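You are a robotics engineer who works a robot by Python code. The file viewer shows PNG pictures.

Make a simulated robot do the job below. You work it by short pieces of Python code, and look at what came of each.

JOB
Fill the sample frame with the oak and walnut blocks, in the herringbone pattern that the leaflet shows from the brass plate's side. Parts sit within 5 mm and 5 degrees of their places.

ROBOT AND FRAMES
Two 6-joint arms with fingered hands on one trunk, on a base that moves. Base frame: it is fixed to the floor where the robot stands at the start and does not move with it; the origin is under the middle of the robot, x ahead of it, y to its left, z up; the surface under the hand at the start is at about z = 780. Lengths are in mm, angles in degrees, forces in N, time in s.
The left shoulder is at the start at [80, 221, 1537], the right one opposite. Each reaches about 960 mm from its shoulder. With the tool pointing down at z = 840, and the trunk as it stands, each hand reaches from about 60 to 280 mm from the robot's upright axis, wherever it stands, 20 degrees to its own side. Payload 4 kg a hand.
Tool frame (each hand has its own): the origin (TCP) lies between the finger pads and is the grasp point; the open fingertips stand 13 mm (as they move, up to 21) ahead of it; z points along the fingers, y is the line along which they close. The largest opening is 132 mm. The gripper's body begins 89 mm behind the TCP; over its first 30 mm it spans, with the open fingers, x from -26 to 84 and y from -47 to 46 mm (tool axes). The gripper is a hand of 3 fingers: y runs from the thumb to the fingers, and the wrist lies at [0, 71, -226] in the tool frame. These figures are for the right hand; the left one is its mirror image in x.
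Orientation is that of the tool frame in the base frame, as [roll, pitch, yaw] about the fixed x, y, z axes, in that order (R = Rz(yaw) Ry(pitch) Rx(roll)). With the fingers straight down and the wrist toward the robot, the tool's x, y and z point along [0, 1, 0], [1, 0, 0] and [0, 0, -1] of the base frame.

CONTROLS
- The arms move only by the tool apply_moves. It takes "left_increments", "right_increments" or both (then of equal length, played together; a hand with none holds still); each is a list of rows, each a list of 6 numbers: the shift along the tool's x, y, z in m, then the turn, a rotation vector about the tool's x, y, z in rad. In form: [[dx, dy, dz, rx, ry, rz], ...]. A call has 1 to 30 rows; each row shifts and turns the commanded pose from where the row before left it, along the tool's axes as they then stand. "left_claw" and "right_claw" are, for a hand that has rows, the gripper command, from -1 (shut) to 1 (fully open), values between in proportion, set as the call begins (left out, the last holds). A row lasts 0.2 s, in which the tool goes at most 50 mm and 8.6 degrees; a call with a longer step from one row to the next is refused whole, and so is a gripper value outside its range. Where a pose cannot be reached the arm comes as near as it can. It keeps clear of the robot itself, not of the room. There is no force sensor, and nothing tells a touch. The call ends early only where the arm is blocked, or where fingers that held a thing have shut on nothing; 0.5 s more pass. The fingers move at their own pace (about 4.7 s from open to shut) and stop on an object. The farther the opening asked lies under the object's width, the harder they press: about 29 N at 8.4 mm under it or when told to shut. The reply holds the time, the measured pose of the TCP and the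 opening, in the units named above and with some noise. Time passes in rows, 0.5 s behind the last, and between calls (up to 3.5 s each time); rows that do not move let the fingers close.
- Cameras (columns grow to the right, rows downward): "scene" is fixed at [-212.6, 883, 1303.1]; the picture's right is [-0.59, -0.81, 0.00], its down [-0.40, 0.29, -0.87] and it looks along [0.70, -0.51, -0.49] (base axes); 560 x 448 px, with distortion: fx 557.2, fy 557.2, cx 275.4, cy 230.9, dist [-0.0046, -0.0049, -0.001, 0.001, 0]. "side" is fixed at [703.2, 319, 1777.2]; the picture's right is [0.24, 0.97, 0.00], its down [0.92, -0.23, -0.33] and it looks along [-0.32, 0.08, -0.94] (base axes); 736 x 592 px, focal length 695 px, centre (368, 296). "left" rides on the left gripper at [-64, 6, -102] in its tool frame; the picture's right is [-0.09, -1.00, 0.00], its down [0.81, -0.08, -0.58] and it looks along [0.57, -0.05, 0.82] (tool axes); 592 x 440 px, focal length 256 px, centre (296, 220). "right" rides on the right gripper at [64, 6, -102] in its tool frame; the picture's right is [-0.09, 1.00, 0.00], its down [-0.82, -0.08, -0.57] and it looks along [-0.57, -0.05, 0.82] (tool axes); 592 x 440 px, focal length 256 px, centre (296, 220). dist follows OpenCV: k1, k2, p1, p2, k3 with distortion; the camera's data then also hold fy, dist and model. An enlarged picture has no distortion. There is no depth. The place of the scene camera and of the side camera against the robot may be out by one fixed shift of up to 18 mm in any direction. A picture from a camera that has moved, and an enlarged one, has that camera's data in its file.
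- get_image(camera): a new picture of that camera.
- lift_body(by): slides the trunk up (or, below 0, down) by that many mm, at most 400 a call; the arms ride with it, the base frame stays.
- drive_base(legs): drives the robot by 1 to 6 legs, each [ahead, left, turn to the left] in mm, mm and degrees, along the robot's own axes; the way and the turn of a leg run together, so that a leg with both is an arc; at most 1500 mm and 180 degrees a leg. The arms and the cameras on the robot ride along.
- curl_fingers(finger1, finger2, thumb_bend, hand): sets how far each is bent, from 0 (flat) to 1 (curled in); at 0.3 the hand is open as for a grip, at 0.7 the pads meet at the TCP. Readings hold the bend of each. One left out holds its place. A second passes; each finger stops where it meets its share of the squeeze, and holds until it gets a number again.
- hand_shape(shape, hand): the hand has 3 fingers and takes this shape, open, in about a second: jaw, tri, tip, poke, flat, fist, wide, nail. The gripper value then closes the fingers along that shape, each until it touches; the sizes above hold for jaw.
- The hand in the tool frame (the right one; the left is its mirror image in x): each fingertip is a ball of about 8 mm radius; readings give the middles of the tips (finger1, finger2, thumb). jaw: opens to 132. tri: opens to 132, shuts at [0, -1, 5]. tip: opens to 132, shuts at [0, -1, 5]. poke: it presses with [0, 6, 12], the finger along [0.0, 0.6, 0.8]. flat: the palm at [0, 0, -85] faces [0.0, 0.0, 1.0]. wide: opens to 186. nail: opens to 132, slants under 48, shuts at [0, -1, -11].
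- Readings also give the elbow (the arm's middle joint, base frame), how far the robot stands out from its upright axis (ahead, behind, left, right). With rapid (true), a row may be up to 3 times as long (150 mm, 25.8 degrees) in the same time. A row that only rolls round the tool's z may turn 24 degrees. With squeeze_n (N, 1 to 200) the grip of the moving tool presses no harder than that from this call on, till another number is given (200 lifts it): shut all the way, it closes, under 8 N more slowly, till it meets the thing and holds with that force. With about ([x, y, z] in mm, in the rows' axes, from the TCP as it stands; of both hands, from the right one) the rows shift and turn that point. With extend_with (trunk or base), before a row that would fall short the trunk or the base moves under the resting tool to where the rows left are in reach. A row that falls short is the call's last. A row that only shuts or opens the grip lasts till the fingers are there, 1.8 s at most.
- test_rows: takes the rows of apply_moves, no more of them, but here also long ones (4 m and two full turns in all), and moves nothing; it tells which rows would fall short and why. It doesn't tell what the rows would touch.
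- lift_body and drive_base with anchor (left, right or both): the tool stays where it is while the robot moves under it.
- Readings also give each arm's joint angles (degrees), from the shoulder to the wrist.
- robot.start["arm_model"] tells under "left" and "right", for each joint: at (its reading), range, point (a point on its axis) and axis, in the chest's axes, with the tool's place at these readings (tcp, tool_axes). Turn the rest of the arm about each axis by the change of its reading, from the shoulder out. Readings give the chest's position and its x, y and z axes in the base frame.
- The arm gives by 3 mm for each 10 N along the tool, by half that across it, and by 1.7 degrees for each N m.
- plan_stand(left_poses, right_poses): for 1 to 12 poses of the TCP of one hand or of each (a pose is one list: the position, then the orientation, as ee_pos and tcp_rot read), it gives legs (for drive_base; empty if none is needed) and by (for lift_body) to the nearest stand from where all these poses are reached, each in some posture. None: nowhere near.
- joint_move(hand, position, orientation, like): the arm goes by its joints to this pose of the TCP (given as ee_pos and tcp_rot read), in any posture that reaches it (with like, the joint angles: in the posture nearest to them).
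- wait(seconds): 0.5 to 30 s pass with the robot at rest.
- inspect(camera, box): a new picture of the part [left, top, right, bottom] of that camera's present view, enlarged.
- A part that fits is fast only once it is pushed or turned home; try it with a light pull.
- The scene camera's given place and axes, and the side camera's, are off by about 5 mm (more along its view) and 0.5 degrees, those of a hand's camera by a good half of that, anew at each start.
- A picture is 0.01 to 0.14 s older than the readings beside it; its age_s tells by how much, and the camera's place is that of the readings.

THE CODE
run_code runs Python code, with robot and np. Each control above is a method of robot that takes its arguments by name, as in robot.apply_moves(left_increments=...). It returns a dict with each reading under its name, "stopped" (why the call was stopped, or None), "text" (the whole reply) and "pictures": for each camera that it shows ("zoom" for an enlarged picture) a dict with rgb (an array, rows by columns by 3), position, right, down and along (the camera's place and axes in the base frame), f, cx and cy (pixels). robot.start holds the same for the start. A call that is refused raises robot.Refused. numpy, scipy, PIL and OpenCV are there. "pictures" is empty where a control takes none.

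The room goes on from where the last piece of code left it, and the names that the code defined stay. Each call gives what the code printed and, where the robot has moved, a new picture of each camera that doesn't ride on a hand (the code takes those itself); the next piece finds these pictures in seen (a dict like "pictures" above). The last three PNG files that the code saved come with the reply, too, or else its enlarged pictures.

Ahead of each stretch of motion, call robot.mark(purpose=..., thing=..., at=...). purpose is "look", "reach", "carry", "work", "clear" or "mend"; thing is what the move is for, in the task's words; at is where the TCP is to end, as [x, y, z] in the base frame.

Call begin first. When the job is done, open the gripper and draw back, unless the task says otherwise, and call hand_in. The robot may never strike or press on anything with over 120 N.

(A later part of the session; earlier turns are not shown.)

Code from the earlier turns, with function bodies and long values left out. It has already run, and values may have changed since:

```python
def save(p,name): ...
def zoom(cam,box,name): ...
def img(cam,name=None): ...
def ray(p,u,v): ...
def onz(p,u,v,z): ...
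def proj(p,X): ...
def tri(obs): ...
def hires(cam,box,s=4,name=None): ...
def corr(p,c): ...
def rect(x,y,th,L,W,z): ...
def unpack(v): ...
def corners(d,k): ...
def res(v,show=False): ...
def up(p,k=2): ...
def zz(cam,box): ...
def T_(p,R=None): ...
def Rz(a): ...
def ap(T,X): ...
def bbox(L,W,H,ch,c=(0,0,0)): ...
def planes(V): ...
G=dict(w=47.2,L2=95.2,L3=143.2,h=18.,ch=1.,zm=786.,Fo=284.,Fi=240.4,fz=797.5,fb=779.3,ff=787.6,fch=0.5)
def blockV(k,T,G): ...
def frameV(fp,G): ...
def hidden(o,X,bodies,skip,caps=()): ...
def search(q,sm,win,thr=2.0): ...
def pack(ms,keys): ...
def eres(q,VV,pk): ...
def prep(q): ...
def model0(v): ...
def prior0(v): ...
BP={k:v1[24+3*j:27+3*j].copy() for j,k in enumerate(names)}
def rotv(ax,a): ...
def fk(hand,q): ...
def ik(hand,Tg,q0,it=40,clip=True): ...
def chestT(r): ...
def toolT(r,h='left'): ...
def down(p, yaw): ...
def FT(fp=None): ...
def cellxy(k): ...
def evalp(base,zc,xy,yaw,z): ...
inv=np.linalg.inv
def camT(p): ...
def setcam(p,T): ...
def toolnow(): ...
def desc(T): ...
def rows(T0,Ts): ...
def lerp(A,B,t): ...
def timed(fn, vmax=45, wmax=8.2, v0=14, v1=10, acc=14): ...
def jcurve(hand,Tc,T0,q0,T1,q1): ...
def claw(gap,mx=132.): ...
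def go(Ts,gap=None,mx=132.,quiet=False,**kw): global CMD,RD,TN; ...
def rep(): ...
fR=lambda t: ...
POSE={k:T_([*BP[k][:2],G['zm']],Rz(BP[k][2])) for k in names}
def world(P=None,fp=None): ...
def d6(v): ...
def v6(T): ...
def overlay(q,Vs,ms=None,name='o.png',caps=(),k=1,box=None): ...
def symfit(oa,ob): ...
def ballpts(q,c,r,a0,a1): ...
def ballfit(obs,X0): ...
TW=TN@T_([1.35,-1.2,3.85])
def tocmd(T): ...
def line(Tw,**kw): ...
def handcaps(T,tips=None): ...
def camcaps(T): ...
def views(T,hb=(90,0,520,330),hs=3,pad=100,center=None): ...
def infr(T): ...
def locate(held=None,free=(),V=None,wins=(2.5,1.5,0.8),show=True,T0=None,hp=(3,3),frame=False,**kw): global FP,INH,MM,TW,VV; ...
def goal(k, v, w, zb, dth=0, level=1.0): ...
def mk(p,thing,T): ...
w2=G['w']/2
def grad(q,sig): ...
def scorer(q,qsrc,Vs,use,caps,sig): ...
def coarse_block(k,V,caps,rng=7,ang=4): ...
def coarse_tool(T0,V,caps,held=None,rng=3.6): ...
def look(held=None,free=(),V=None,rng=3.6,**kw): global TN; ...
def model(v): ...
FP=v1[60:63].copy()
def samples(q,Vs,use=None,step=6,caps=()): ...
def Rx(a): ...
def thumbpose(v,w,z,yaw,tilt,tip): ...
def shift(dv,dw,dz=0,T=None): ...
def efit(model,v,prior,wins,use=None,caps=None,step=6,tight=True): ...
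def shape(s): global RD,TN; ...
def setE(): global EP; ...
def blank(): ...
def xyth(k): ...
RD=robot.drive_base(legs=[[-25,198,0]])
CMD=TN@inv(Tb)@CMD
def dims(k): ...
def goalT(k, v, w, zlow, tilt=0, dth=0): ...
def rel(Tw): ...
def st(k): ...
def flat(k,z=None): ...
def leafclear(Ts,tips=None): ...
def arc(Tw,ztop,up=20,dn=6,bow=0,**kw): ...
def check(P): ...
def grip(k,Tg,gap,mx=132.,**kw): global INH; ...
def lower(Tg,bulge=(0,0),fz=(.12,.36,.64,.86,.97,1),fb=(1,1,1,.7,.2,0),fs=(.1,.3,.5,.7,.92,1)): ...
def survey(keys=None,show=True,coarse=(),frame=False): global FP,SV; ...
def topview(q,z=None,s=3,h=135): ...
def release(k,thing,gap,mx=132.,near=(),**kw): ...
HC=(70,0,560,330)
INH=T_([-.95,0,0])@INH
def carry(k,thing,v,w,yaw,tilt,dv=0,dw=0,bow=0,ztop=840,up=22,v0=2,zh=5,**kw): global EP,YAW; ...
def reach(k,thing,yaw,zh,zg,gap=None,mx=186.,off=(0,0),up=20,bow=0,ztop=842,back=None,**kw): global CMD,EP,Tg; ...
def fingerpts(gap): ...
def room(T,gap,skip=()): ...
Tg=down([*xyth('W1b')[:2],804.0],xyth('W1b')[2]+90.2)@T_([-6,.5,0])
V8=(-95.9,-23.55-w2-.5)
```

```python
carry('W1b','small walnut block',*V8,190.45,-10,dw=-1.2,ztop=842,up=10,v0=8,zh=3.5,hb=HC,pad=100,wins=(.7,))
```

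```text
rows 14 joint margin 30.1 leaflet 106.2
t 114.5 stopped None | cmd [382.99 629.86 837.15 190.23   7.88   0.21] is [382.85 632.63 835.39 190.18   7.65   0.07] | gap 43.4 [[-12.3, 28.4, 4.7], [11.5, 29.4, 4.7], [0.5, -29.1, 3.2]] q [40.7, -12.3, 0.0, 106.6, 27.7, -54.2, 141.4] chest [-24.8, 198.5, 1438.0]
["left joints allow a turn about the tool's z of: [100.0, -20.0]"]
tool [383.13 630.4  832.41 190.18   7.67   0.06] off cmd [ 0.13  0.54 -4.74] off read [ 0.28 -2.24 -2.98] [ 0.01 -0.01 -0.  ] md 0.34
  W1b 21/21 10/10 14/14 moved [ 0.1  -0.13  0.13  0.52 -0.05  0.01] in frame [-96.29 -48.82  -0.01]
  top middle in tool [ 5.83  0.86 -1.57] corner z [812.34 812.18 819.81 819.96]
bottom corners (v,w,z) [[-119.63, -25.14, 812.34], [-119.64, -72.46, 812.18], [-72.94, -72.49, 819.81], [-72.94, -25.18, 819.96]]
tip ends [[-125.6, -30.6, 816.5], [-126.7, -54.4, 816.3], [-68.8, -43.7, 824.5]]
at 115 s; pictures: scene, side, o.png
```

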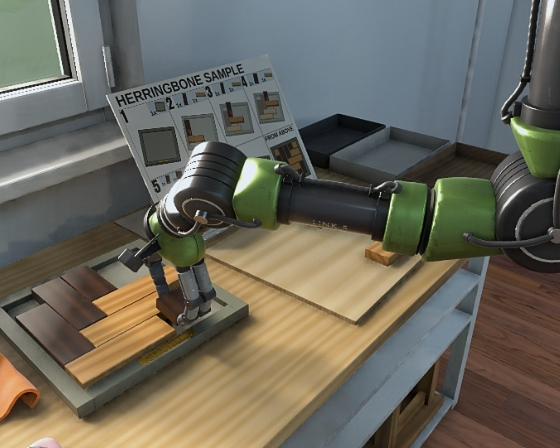

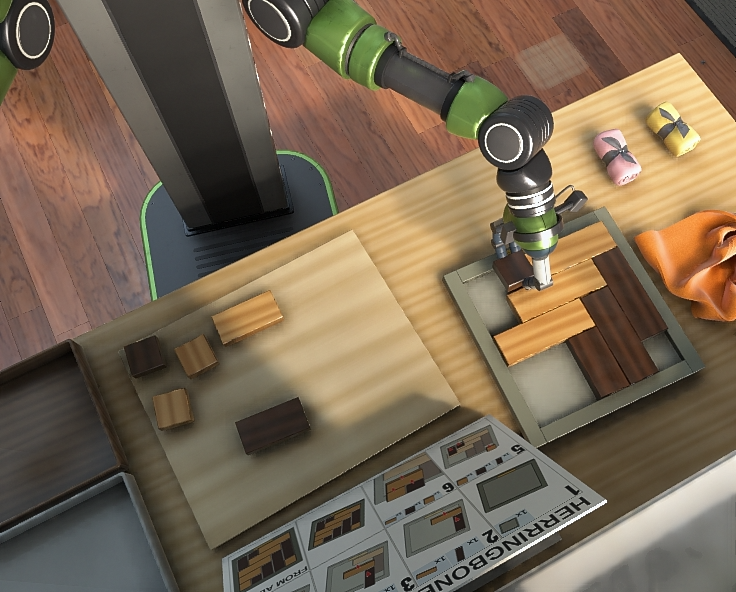

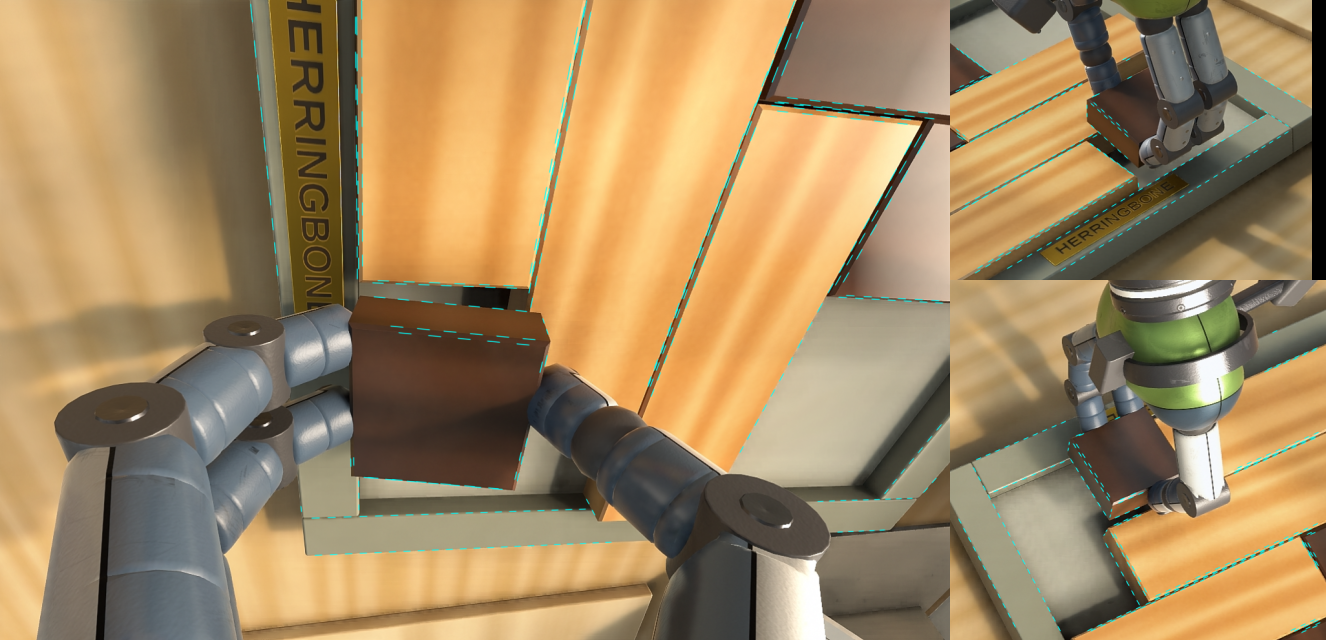

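```python
go([shift(-.1,.2,-3),shift(-.3,.4,-7.5),shift(-.3,.6,-11),shift(-.2,.8,-13.2),shift(.4,1.2,-14.7),shift(1.0,1.6,-15.4),shift(1.4,1.7,-15.4)])
look('W1b',hb=HC,pad=130,wins=(.7,),show=False);locate('W1b',['O3b','O3c'],V=VV,T0=TW,wins=(1.2,.7));st('W1b')
for k in('O3b','O3c'):print(k,ap(inv(FT()),world()[k][:4])[:,:2].round(2).tolist())
```

```text
t 116.3 stopped None | cmd [384.06 631.78 821.75 190.23   7.88   0.21] is [384.53 632.26 819.17 190.26   7.6    0.07] | gap 43.8 [[-12.3, 28.4, 4.7], [11.5, 29.4, 4.7], [0.5, -29.1, 3.2]] q [40.8, -12.0, 0.0, 103.7, 28.5, -52.0, 139.9] chest [-25.1, 198.3, 1438.0]
["left joints allow a turn about the tool's z of: [100.0, -20.0]"]
tool [383.52 631.59 816.98 190.24   7.65   0.03] off cmd [-0.54 -0.2  -4.77] off read [-1.01 -0.67 -2.19] [ 0.05 -0.04  0.01] md 0.42
  W1b 14/14 4/4 10/11 moved [ 0.09 -0.01  0.11  0.13 -0.04 -0.05] in frame [-95.69 -47.62   0.02]
  top middle in tool [ 5.76  0.81 -1.68] corner z [797.11 796.88 804.39 804.61]
tool [383.52 631.59 816.96 190.25   7.67   0.01] off cmd [-0.54 -0.19 -4.79] off read [-1.02 -0.67 -2.2 ] [ 0.02 -0.02 -0.01] md 0.34
  W1b 14/14 4/4 10/11 moved [ 0.  0.  0.  0. -0. -0.] in frame [-95.69 -47.61   0.02]
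  O3b 16/16 21/21 26/29 moved [0.02 0.04 0.03] in frame [-48.81   0.92   0.04]
  O3c 22/22 7/7 31/43 moved [0.04 0.08 0.06] in frame [ -0.9  -47.26   0.28]
  top middle in tool [ 5.76  0.81 -1.69] corner z [797.1  796.85 804.37 804.62]
bottom corners (v,w,z) [[-119.06, -23.94, 797.1], [-119.04, -71.26, 796.85], [-72.33, -71.28, 804.37], [-72.34, -23.96, 804.62]]
tip ends [[-125.0, -29.5, 801.0], [-126.1, -53.3, 800.9], [-68.2, -42.6, 809.1]]
O3b [[-25.11, -70.57], [-25.2, 72.45], [-72.52, 72.42], [-72.42, -70.6]]
O3c [[-24.9, 24.13], [-24.21, -118.89], [23.1, -118.66], [22.41, 24.36]]
at 116 s; pictures: scene, side, o.png
```

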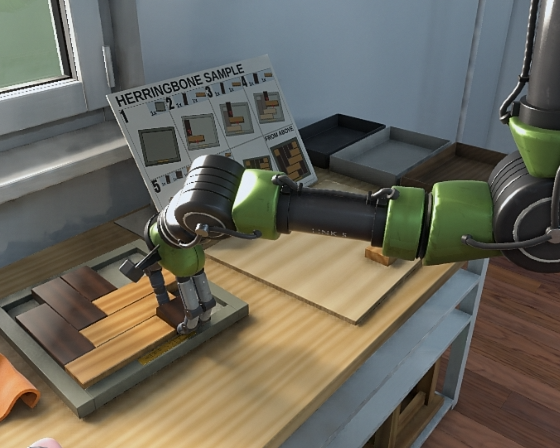

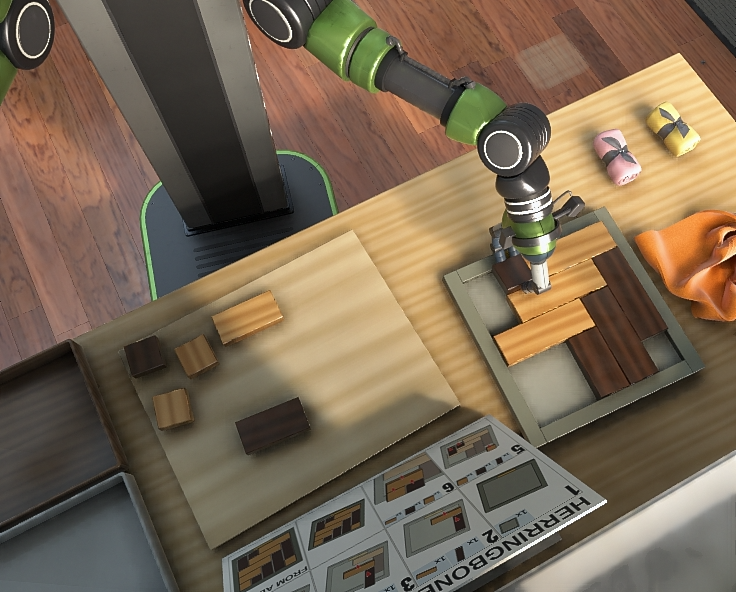

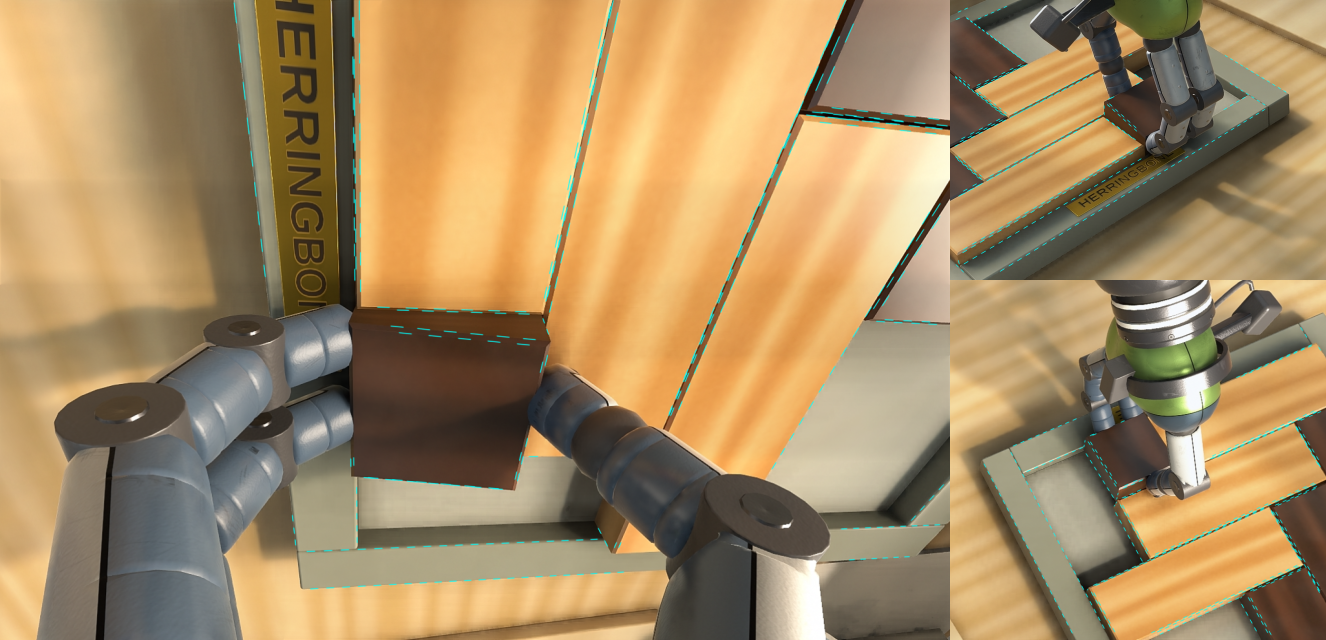

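```python
def nb(*ks):
    for k in ks:print(k,ap(inv(FT()),world()[k][:4])[:,:2].round(2).tolist())
mk('work','small walnut block',shift(1,0,0,TW))
go([shift(.8,0,0),shift(1.3,0,0)])
look('W1b',hb=HC,pad=130,wins=(.7,),show=False);locate('W1b',['O3b','O3c'],V=VV,T0=TW,wins=(1.5,.7),show=False);st('W1b');nb('O3b','O3c');blank()
```

```text
t 117.2 stopped None | cmd [385.34 632.02 821.75 190.23   7.88   0.21] is [384.57 632.89 819.15 190.27   7.67   0.13] | gap 43.6 [[-12.3, 28.4, 4.7], [11.5, 29.4, 4.7], [0.5, -29.1, 3.2]] q [40.7, -11.9, 0.0, 103.6, 28.5, -51.9, 140.0] chest [-25.0, 198.5, 1438.0]
["left joints allow a turn about the tool's z of: [100.0, -20.0]"]
tool [384.41 631.73 816.77 190.25   7.64   0.12] off cmd [-0.93 -0.29 -4.98] off read [-0.15 -1.15 -2.38] [-0.02 -0.01  0.02] md 0.5
  W1b 13/13 2/2 10/11 moved [ 0.04 -0.23 -0.07  0.36 -0.21  0.09] in frame [-94.55 -47.62   0.13]
  top middle in tool [ 5.78  0.47 -1.63] corner z [797.08 796.77 803.97 804.28]
tool [384.45 631.76 817.04 190.26   7.67   0.06] off cmd [-0.89 -0.25 -4.71] off read [-0.11 -1.12 -2.12] [ 0.03 -0.06 -0.01] md 0.46
  W1b 15/15 4/4 10/11 moved [-0.12  0.01 -0.15  0.09  0.2  -0.05] in frame [-94.48 -47.7    0.06]
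  O3b 16/16 20/20 28/28 moved [0.11 1.16 0.15] in frame [-47.65   0.81   0.19]
  O3c 19/23 7/7 39/41 moved [-0.   -0.74 -0.01] in frame [ -0.16 -47.26   0.27]
  top middle in tool [ 5.84  0.44 -1.48] corner z [797.16 796.96 804.12 804.32]
bottom corners (v,w,z) [[-117.89, -24.06, 797.16], [-117.84, -71.37, 796.96], [-71.07, -71.35, 804.12], [-71.12, -24.04, 804.32]]
tip ends [[-124.0, -29.6, 801.1], [-125.1, -53.3, 801.0], [-67.3, -42.6, 809.2]]
O3b [[-23.76, -70.62], [-24.23, 72.4], [-71.54, 72.24], [-71.08, -70.77]]
O3c [[-24.16, 24.13], [-23.48, -118.88], [23.84, -118.66], [23.16, 24.36]]
at 117 s; pictures: scene, side, o.png
```

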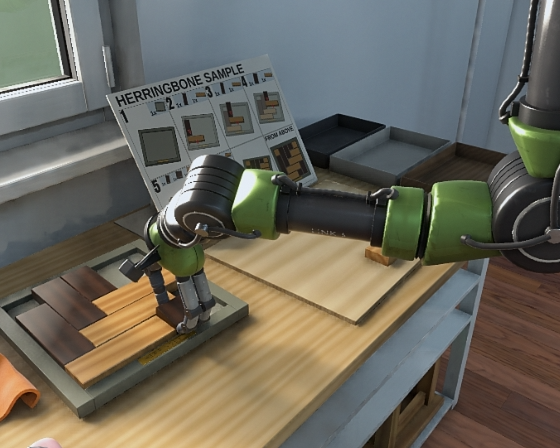

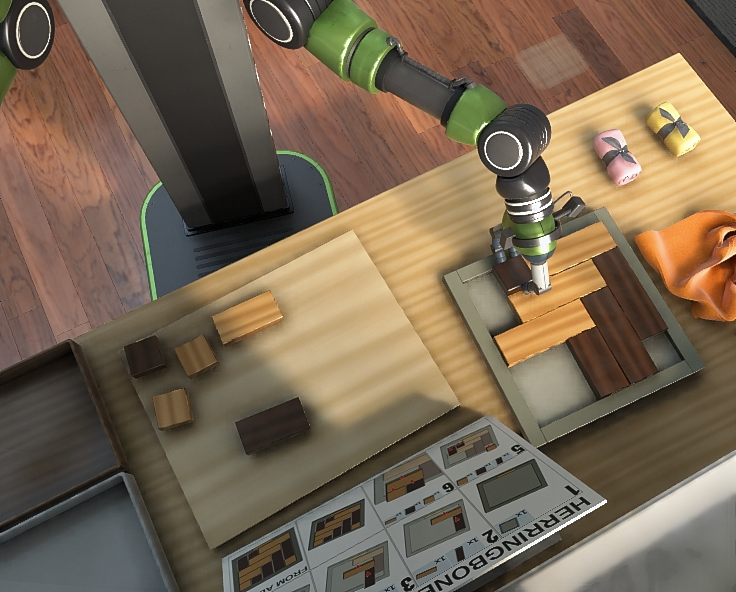

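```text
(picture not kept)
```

```python
FP0=FP.copy();locate('W1b',['O3a','O3b','O3c','W2b','W3b'],V=VV,T0=TW,wins=(1.2,.7),frame=True);nb('O3a','O3b','O3c');st('W1b')
```

```text
frame moved [ 0.26 -0.01 -0.03] [472.03 690.55  10.44]
tool [384.49 631.78 817.02 190.26   7.69   0.03] off cmd [-0.85 -0.24 -4.73] off read [-0.08 -1.11 -2.13] [ 0.01 -0.03 -0.  ] md 0.29
  W1b 15/15 4/4 10/11 moved [ 0.    0.01  0.01  0.01 -0.02 -0.01] in frame [-94.68 -47.68   0.09]
  O3a 24/24 18/24 11/12 moved [ 0.59 -0.1  -0.01] in frame [-96.6   48.6    0.13]
  O3b 16/16 20/20 28/28 moved [0.   0.03 0.  ] in frame [-47.87   0.84   0.22]
  O3c 17/19 7/7 40/41 moved [ 0.02 -0.02 -0.03] in frame [ -0.37 -47.19   0.27]
  W2b 4/4 15/16 9/11 moved [-0.46  0.07  0.02] in frame [70.97  1.01 -0.69]
  W3b 6/6 7/7 7/7 moved [-0.65 -0.63  0.06] in frame [47.27 48.11  0.15]
  top middle in tool [ 5.84  0.45 -1.49] corner z [797.17 796.93 804.09 804.33]
O3a [[-120.42, 120.05], [-120.08, -22.97], [-72.77, -22.86], [-73.11, 120.16]]
O3b [[-23.94, -70.58], [-24.48, 72.44], [-71.8, 72.26], [-71.26, -70.76]]
O3c [[-24.36, 24.2], [-23.68, -118.81], [23.63, -118.59], [22.95, 24.43]]
bottom corners (v,w,z) [[-118.1, -24.04, 797.17], [-118.03, -71.36, 796.93], [-71.26, -71.32, 804.09], [-71.33, -24.01, 804.33]]
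tip ends [[-124.2, -29.6, 801.1], [-125.3, -53.3, 800.9], [-67.5, -42.5, 809.1]]
at 117 s; pictures: o.png
```

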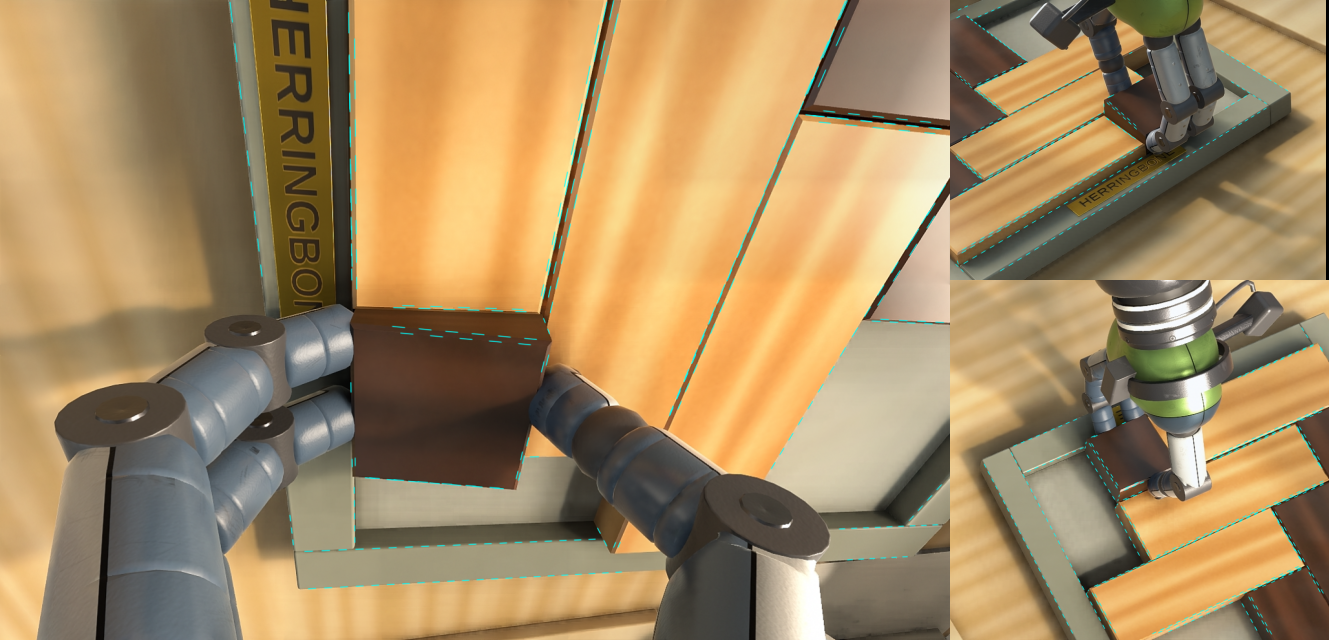

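```python
FP=FP0.copy();POSE['W2b']=FT()@T_([71.67,.85,G['ff']],Rz(-.74));POSE['W3b']=FT()@T_([48.2,48.69,G['ff']],Rz(0))
release('W1b','small walnut block',53,186,hb=HC,pad=110);st('W1b')
```

```text
t 118.5 stopped None | cmd [385.34 632.02 821.75 190.23   7.88   0.21] is [384.99 633.   819.62 190.23   7.65   0.1 ] | gap 51.1 [[-11.4, 33.0, 4.4], [11.2, 32.3, 5.1], [0.0, -32.6, 3.4]] q [40.7, -11.9, 0.0, 103.6, 28.4, -52.0, 140.1] chest [-24.8, 198.4, 1438.0]
["left joints allow a turn about the tool's z of: [100.0, -20.0]"]
coarse W1b [1. 0. 0.]
tool [384.85 631.84 817.24 190.24   7.67   0.09] off cmd [-0.49 -0.18 -4.51] off read [-0.14 -1.16 -2.38] [ 0.02 -0.01 -0.01] md 0.61
  W1b 9/15 5/5 8/12 moved [-0.39  0.15  0.14] in frame [-94.6  -47.07   0.2 ]
bottom corners (v,w,z) [[-118.34, -23.5, 790.05], [-118.18, -70.81, 790.05], [-70.86, -70.65, 790.05], [-71.03, -23.33, 790.05]]
tip ends [[-128.2, -30.4, 801.0], [-127.5, -53.0, 800.4], [-63.4, -42.1, 809.6]]
at 119 s; pictures: scene, side, o.png
```

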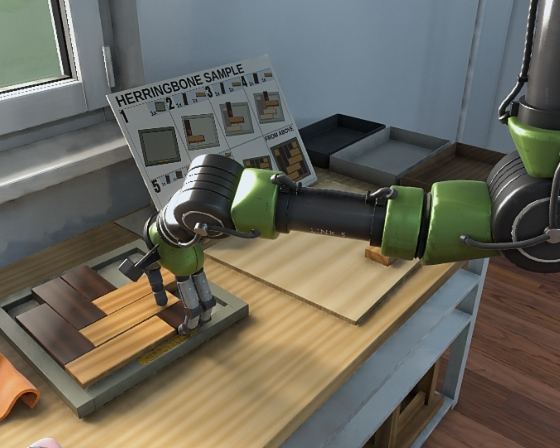

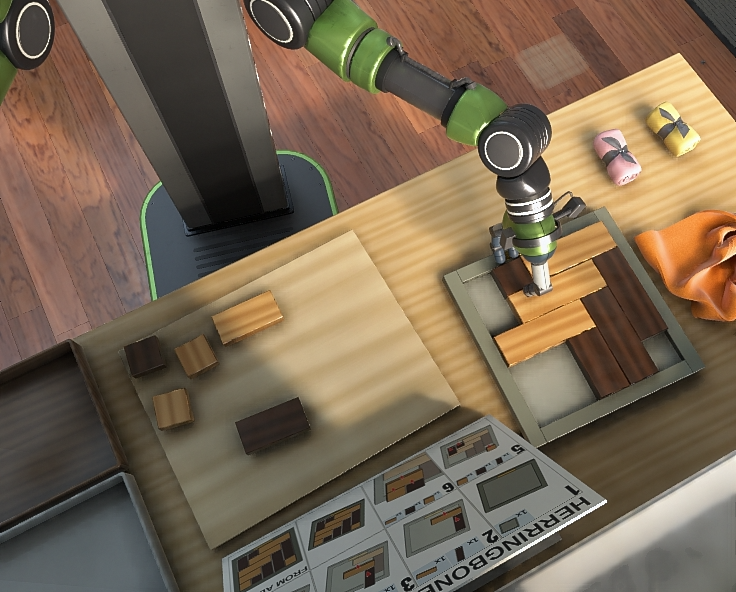

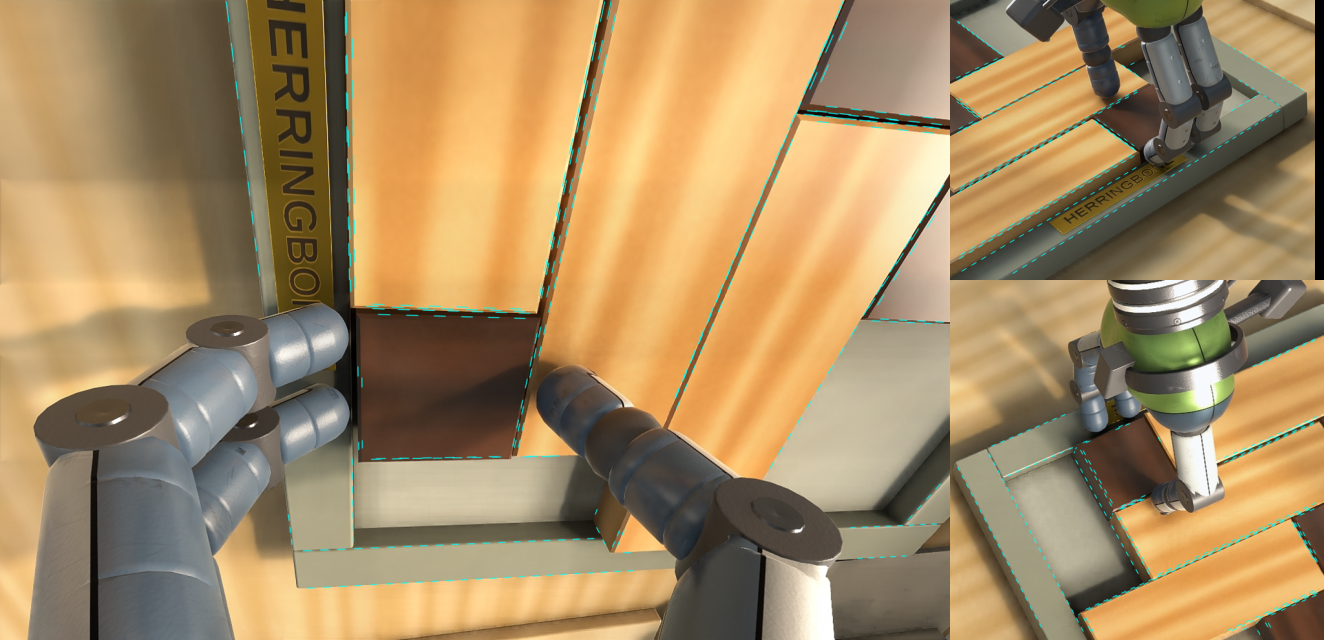

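```python
if reach('W2a','two-cell walnut block',xyth('W2a')[2]+180,824,803.5,gap=105,ztop=844,hb=HC,pad=90,show=False):
    POSE['W1b']=FT()@T_([-95,-47.8,G['ff']],Rz(90));POSE['O3a']=FT()@T_([-96.4,48.2,G['ff']],Rz(90.1));survey()
```

```text
rows 17 joint margin 30.0 leaflet 89.9
t 122.3 stopped None | cmd [518.5  231.21 829.    98.51   0.    -0.  ] is [517.13 231.79 826.44  98.44  -0.22  -0.12] | gap 104.4 [[-11.6, 60.7, 5.3], [11.6, 59.9, 5.3], [-0.5, -60.3, 3.1]] q [-14.6, 12.8, 0.0, 78.9, 37.2, -76.6, 109.2] chest [-22.6, 198.6, 1437.2]
["left joints allow a turn about the tool's z of: [70.0, -50.0]"]
coarse W2a [0. 0. 0.]
tool [516.55 230.83 822.69  98.47  -0.23  -0.11] off cmd [-1.95 -0.39 -6.31] off read [-0.58 -0.96 -3.75] [-0.01  0.01 -0.03] md 0.12
  W2a 48/48 38/38 14/16 moved [ 0.11 -0.01  0.  ] in frame [ -37.86 -460.53   -1.95]
top middle in tool [-1.6  -0.34 18.02]
frame shift [ 0.12 -0.01 -0.03] md 0.45
  O3a [-96.4   47.98   0.12] v -120.2 -72.59 w -23.58 119.54
  W3a [-1.07 96.2   0.08] v -72.62 70.47 w 72.45 119.95
  W3b [48.1  48.64  0.09] v -23.44 119.65 w 24.88 72.41
  O3b [-47.19   0.83   0.2 ] v -71.09 -23.28 w -70.76 72.42
  O3c [  0.34 -47.31   0.19] v -23.56 24.24 w -118.89 24.28
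  W2b [71.78  0.86 -0.69] v 23.91 119.65 w -23.37 25.09
  W1b [-94.65 -48.42   0.44] v -118.49 -70.81 w -72.26 -24.58
at 122 s; pictures: scene, side, top.png
```

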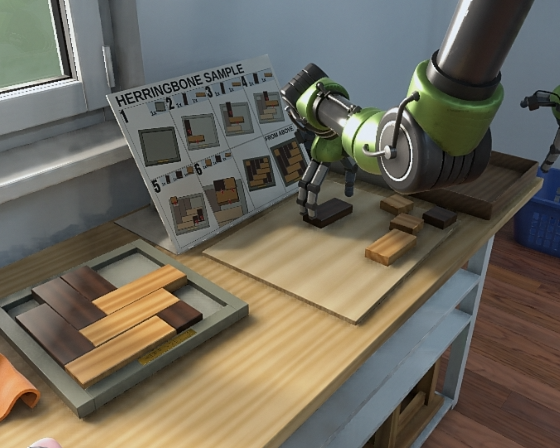

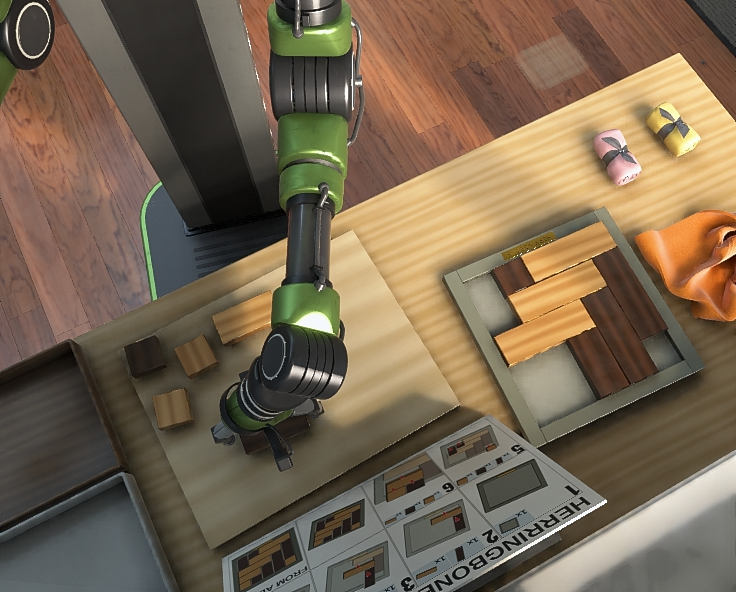

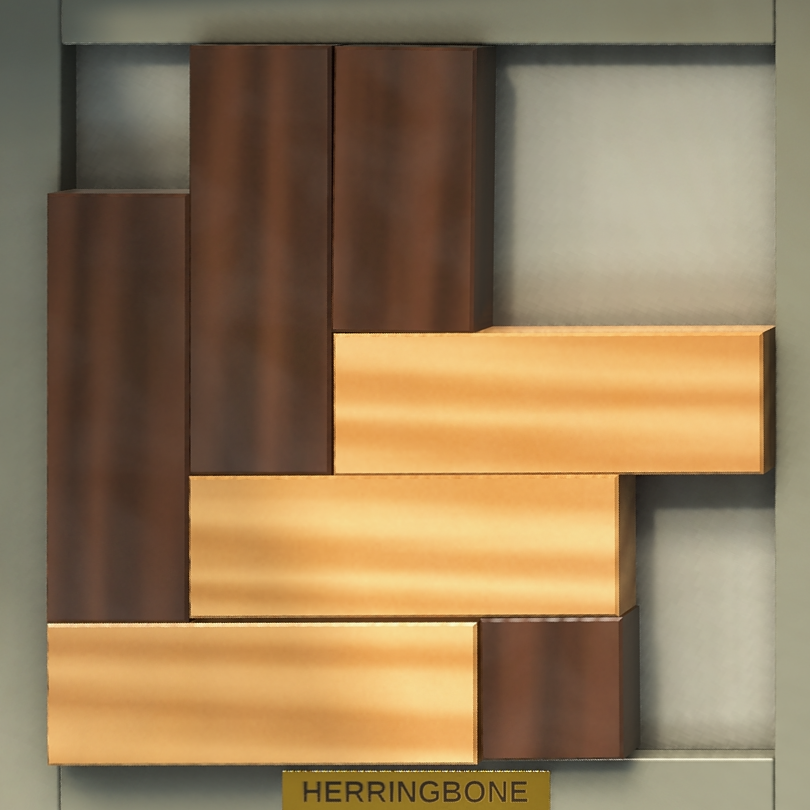

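```python
grip('W2a',down([*xyth('W2a')[:2],802.7],xyth('W2a')[2]+180),78,186,hb=HC,pad=90)
V7=(-71.6,-95.3)
if ap(INH,[0,0,18])[2]<-1.0: carry('W2a','two-cell walnut block',*V7,190.45,-4.8,dw=-2.4,ztop=840,zh=3.5,hb=HC,pad=110,wins=(.7,))
```

```text
t 123.3 stopped None | cmd [520.15 231.19 809.01  98.51   0.    -0.  ] is [518.71 232.96 806.53  98.51  -0.2   -0.04] | gap 104.4 [[-11.6, 60.7, 5.3], [11.6, 59.9, 5.3], [-0.5, -60.3, 3.1]] q [-14.5, 13.5, 0.0, 74.7, 37.8, -73.9, 106.9] chest [-22.3, 198.5, 1437.2]
["left joints allow a turn about the tool's z of: [100.0, -50.0]"]
t 124.3 stopped None | cmd [520.15 231.19 809.01  98.51   0.    -0.  ] is [518.83 232.76 806.66  98.5   -0.18  -0.11] | gap 89.0 [[-12.0, 54.5, 5.4], [11.5, 53.5, 4.7], [0.3, -52.3, 3.4]] q [-14.5, 13.5, 0.0, 74.7, 37.8, -73.8, 106.9] chest [-22.4, 198.4, 1437.2]
["left joints allow a turn about the tool's z of: [100.0, -50.0]"]
tool [515.86 230.63 802.87  98.5   -0.19  -0.11] off cmd [-4.29 -0.56 -6.14] off read [-2.96 -2.13 -3.79] [-0.01 -0.01 -0.01] md 0.07
  W2a 39/39 19/27 10/12 moved [-1.41 -0.63 -0.24 -0.13 -0.37  0.01] in frame [ -40.74 -458.8    -1.96]
  top middle in tool [ 0.59  1.53 -1.76] corner z [786.75 786.46 786.47 786.76]
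tip middles below top [7.02 6.37 5.4 ]
rows 19 joint margin 13.8 leaflet 90.5
t 128.6 stopped None | cmd [418.79 581.45 836.88 190.46   4.43  -0.13] is [416.67 582.22 835.33 190.18   4.37  -0.38] | gap 89.0 [[-12.0, 54.5, 5.4], [11.5, 53.5, 4.7], [0.3, -52.3, 3.4]] q [28.2, -10.7, 0.0, 105.8, 15.3, -53.0, 157.4] chest [-23.4, 197.4, 1437.7]
["left joints allow a turn about the tool's z of: [100.0, -10.0]"]
tool [417.75 581.74 831.77 190.2    4.37  -0.41] off cmd [-1.04  0.29 -5.11] off read [ 1.08 -0.48 -3.56] [-0.   -0.02 -0.01] md 0.23
  W2a 35/38 25/25 19/19 moved [-0.01 -0.13 -0.24 -0.04  0.07 -0.05] in frame [-73.05 -97.83  -0.32]
  top middle in tool [ 0.71  1.51 -1.52] corner z [819.18 811.43 811.22 818.98]
bottom corners (v,w,z) [[-25.5, -74.43, 819.18], [-120.35, -73.91, 811.43], [-120.6, -121.22, 811.22], [-25.75, -121.75, 818.98]]
tip ends [[-126.8, -84.9, 814.8], [-125.9, -108.4, 815.4], [-20.5, -97.7, 823.8]]
at 129 s; pictures: scene, side, o.png
```

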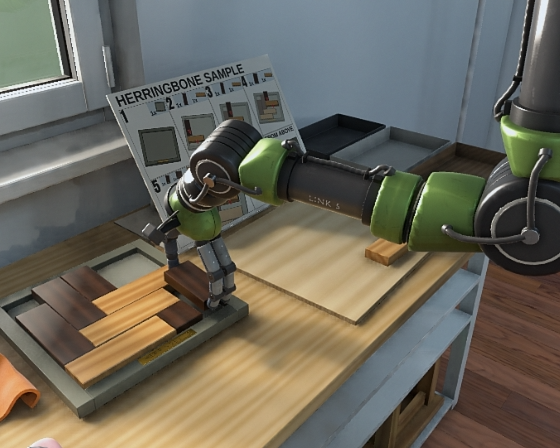

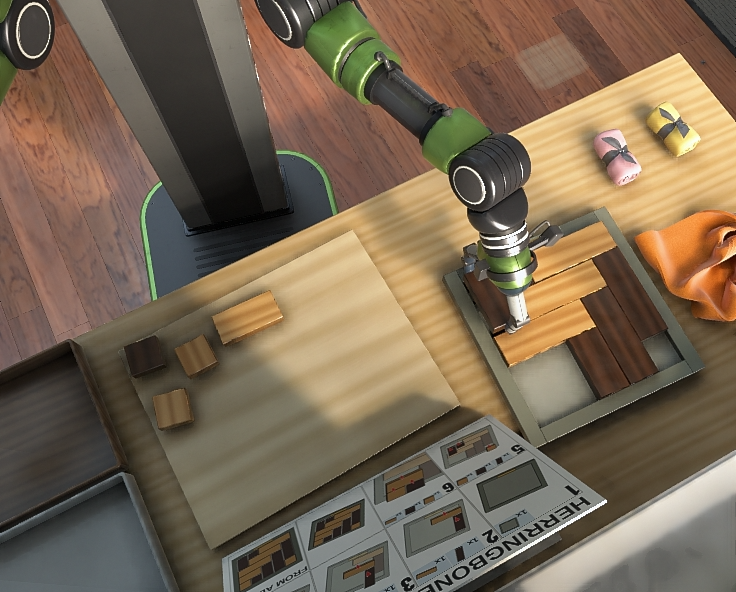

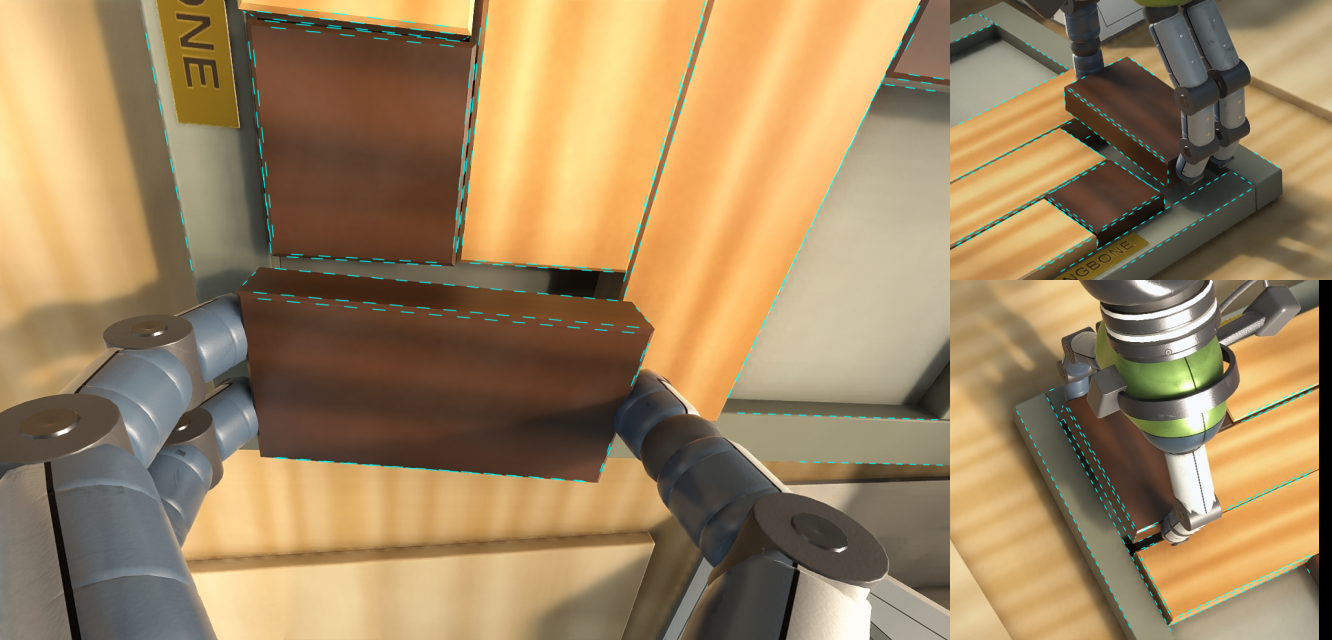

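```python
def via(Tg,keys):
    # keys: fractions of (v and turn, w, z) of the way to the goal, one per row
    A=CMD;B=rel(Tg);d=FT()[:3,:3].T@(B[:3,3]-A[:3,3]);P=[]
    for f in keys:
        T=shift(*(d*f),A);T[:3,:3]=lerp(A,B,min(1,(len(P)+1)/2))[:3,:3];P.append(T)
    go(P)
via(goalT('W2a',V7[0]+.2,-94.45,G['ff']+6.7,-4.8),[(.4,0,.2),(.8,.05,.5),(1,.25,.72),(1,.65,.76),(1,.95,.78),(1,1,.92),(1,1,1)])
look('W2a',hb=HC,pad=120,wins=(.7,),show=False);locate('W2a',['W1b'],V=VV,T0=TW,wins=(1.5,.7),show=False);st('W2a');nb('W1b');blank()
c=ap(inv(FT()),world()['W2a'][:4])
if c[:,2].min()<797.8 and c[:,:2].min()>-119.8 and c[:,2].max()<806: release('W2a','two-cell walnut block',101,186,hb=HC,pad=110);st('W2a')
```

```text
t 130.4 stopped None | cmd [419.58 585.11 822.4  190.78   4.56   0.12] is [418.73 585.79 819.27 190.72   4.63  -0.13] | gap 88.7 [[-12.0, 54.5, 5.4], [11.5, 53.5, 4.7], [0.3, -52.3, 3.4]] q [28.8, -10.3, 0.0, 103.1, 16.2, -50.6, 156.5] chest [-23.4, 197.3, 1437.7]
["left joints allow a turn about the tool's z of: [110.0, -10.0]"]
tool [418.6  585.09 817.33 190.74   4.65  -0.17] off cmd [-0.98 -0.01 -5.07] off read [-0.13 -0.7  -1.94] [ 0.03 -0.03 -0.02] md 0.3
  W2a 22/22 10/10 19/19 moved [ 0.09  0.11  0.14  0.12  0.01 -0.05] in frame [-71.44 -94.64   0.17]
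  top middle in tool [ 0.63  1.42 -1.65] corner z [805.07 796.86 796.75 804.96]
tool [418.58 585.11 817.35 190.75   4.68  -0.18] off cmd [-1.01  0.01 -5.05] off read [-0.15 -0.68 -1.92] [ 0.03 -0.02 -0.01] md 0.26
  W2a 20/22 10/10 19/19 moved [-0.02 -0.02 -0.03  0.01  0.04 -0.03] in frame [-71.47 -94.63   0.16]
  W1b 28/28 13/14 0/0 moved [ 1.21 -0.02 -0.26] in frame [-94.64 -47.21   0.19]
  top middle in tool [ 0.65  1.43 -1.63] corner z [805.06 796.87 796.74 804.93]
bottom corners (v,w,z) [[-24.14, -70.84, 805.06], [-118.95, -71.1, 796.87], [-118.81, -118.42, 796.74], [-23.99, -118.15, 804.93]]
tip ends [[-125.4, -82.3, 800.1], [-124.3, -105.8, 800.8], [-19.1, -94.0, 809.6]]
W1b [[-118.38, -23.63], [-118.22, -70.95], [-70.91, -70.79], [-71.06, -23.48]]
t 131.5 stopped None | cmd [419.58 585.11 822.4  190.78   4.56   0.12] is [418.56 585.55 819.38 190.73   4.57  -0.11] | gap 102.4 [[-12.8, 59.1, 4.6], [12.1, 61.6, 6.1], [-0.3, -60.1, 3.8]] q [28.7, -10.3, 0.0, 103.1, 16.2, -50.7, 156.5] chest [-23.4, 197.2, 1437.7]
["left joints allow a turn about the tool's z of: [110.0, -10.0]"]
coarse W2a [ 1.  -0.5  1. ]
tool [418.47 584.89 817.49 190.75   4.6   -0.13] off cmd [-1.11 -0.21 -4.92] off read [-0.09 -0.65 -1.89] [ 0.03 -0.02 -0.02] md 0.34
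  W2a 29/29 10/12 3/5 moved [-0.26  0.33 -0.76] in frame [-70.74 -94.8    0.4 ]
bottom corners (v,w,z) [[-23.32, -70.81, 790.05], [-118.49, -71.47, 790.05], [-118.16, -118.78, 790.05], [-23.0, -118.13, 790.05]]
tip ends [[-130.2, -81.7, 800.7], [-132.5, -106.6, 798.9], [-11.4, -93.6, 809.9]]
at 132 s; pictures: scene, side, o.png
```

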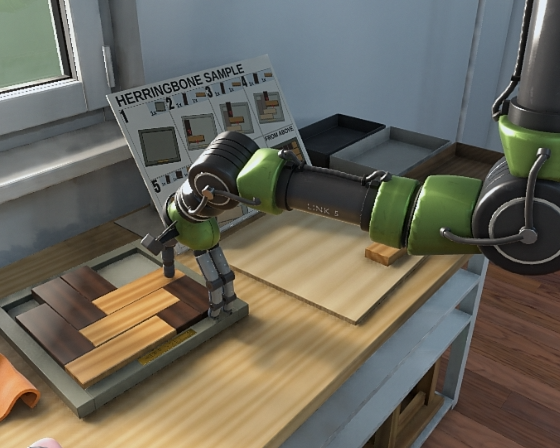

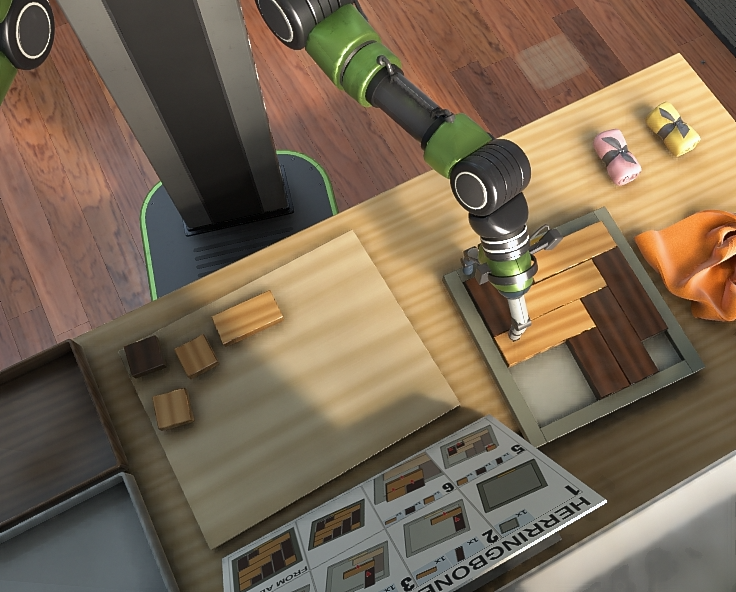

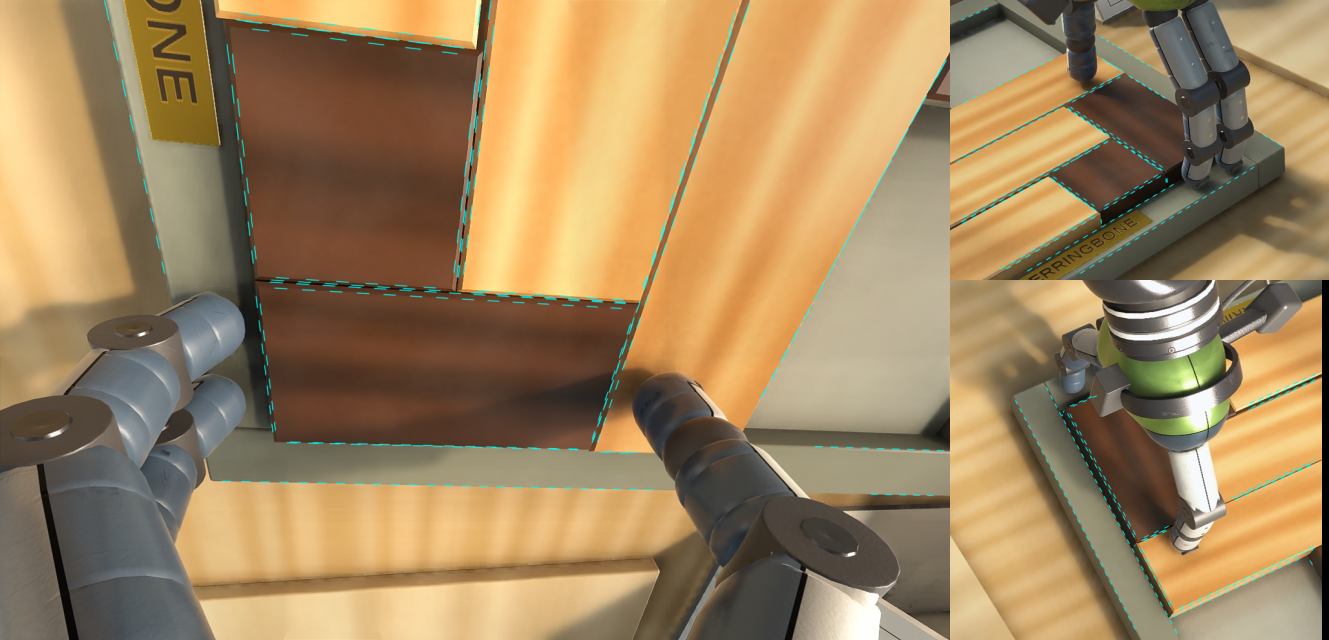

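```python
Tc=chestT(RD)
for tl in (0,4,8,12): print(tl,ik('left',inv(Tc)@tocmd(down([*cellxy('P9'),817],190.45)@T_([0,0,0],Rx(-tl))),[40,25,0,60,25,-50,140],clip=False))
if reach('O1b','small oak block',xyth('O1b')[2]+180,824,803.5,gap=57,ztop=844,back=(-.5,0,8),up=12,hb=HC,pad=90,show=False): survey()
```

```text
0 (array([ 41.16,  33.04,   0.  ,  46.79,  26.53, -47.29, 136.83]), np.float64(0.0005818218160704496), np.float64(35.17443641755514))
4 (array([ 40.36,  36.42,   0.  ,  41.65,  23.09, -48.33, 139.22]), np.float64(0.004185532304835483), np.float64(32.77857011935663))
8 (array([ 39.58,  40.62,   0.  ,  34.61,  20.14, -48.48, 141.04]), np.float64(0.04409963704629103), np.float64(30.95678222302365))
12 (array([ 38.83,  47.29,   0.  ,  22.23,  18.08, -45.97, 141.72]), np.float64(0.003250906153712885), np.float64(20.22881354727893))
rows 18 joint margin 14.1 leaflet 99.2
t 135.4 stopped None | cmd [461.28  97.62 829.    92.76   0.    -0.  ] is [459.76  95.88 824.87  92.62  -0.06   0.16] | gap 56.6 [[-11.9, 36.2, 5.1], [11.9, 36.1, 5.6], [0.2, -37.2, 5.0]] q [-32.1, 14.2, 0.0, 76.9, 34.3, -69.5, 118.7] chest [-22.5, 197.9, 1437.6]
["left joints allow a turn about the tool's z of: [100.0, -40.0]"]
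coarse O1b [0. 0. 0.]
tool [459.76  96.74 821.66  92.62  -0.06   0.15] off cmd [-1.52 -0.88 -7.34] off read [ 0.    0.86 -3.21] [-0. -0.  0.] md 0.08
  O1b 32/32 14/19 5/5 moved [0.   0.   0.03] in frame [-118.38 -581.41   -7.67]
top middle in tool [-1.3   0.5  16.98]
frame shift [ 0.13 -0.03 -0.02] md 0.47
  O3a [-96.4   48.     0.12] v -120.2 -72.59 w -23.56 119.56
  W3a [-1.07 96.2   0.08] v -72.61 70.47 w 72.44 119.95
  W3b [48.11 48.65  0.09] v -23.44 119.65 w 24.88 72.41
  O3b [-47.19   0.86   0.19] v -71.09 -23.29 w -70.73 72.45
  O3c [  0.35 -47.31   0.21] v -23.57 24.27 w -118.9 24.29
  W2b [71.78  0.86 -0.69] v 23.91 119.64 w -23.37 25.09
  W1b [-94.67 -47.2    0.16] v -118.4 -70.95 w -70.92 -23.47
  W2a [-70.86 -94.66   0.39] v -118.6 -23.12 w -118.64 -70.68
at 135 s; pictures: scene, side, top.png
```

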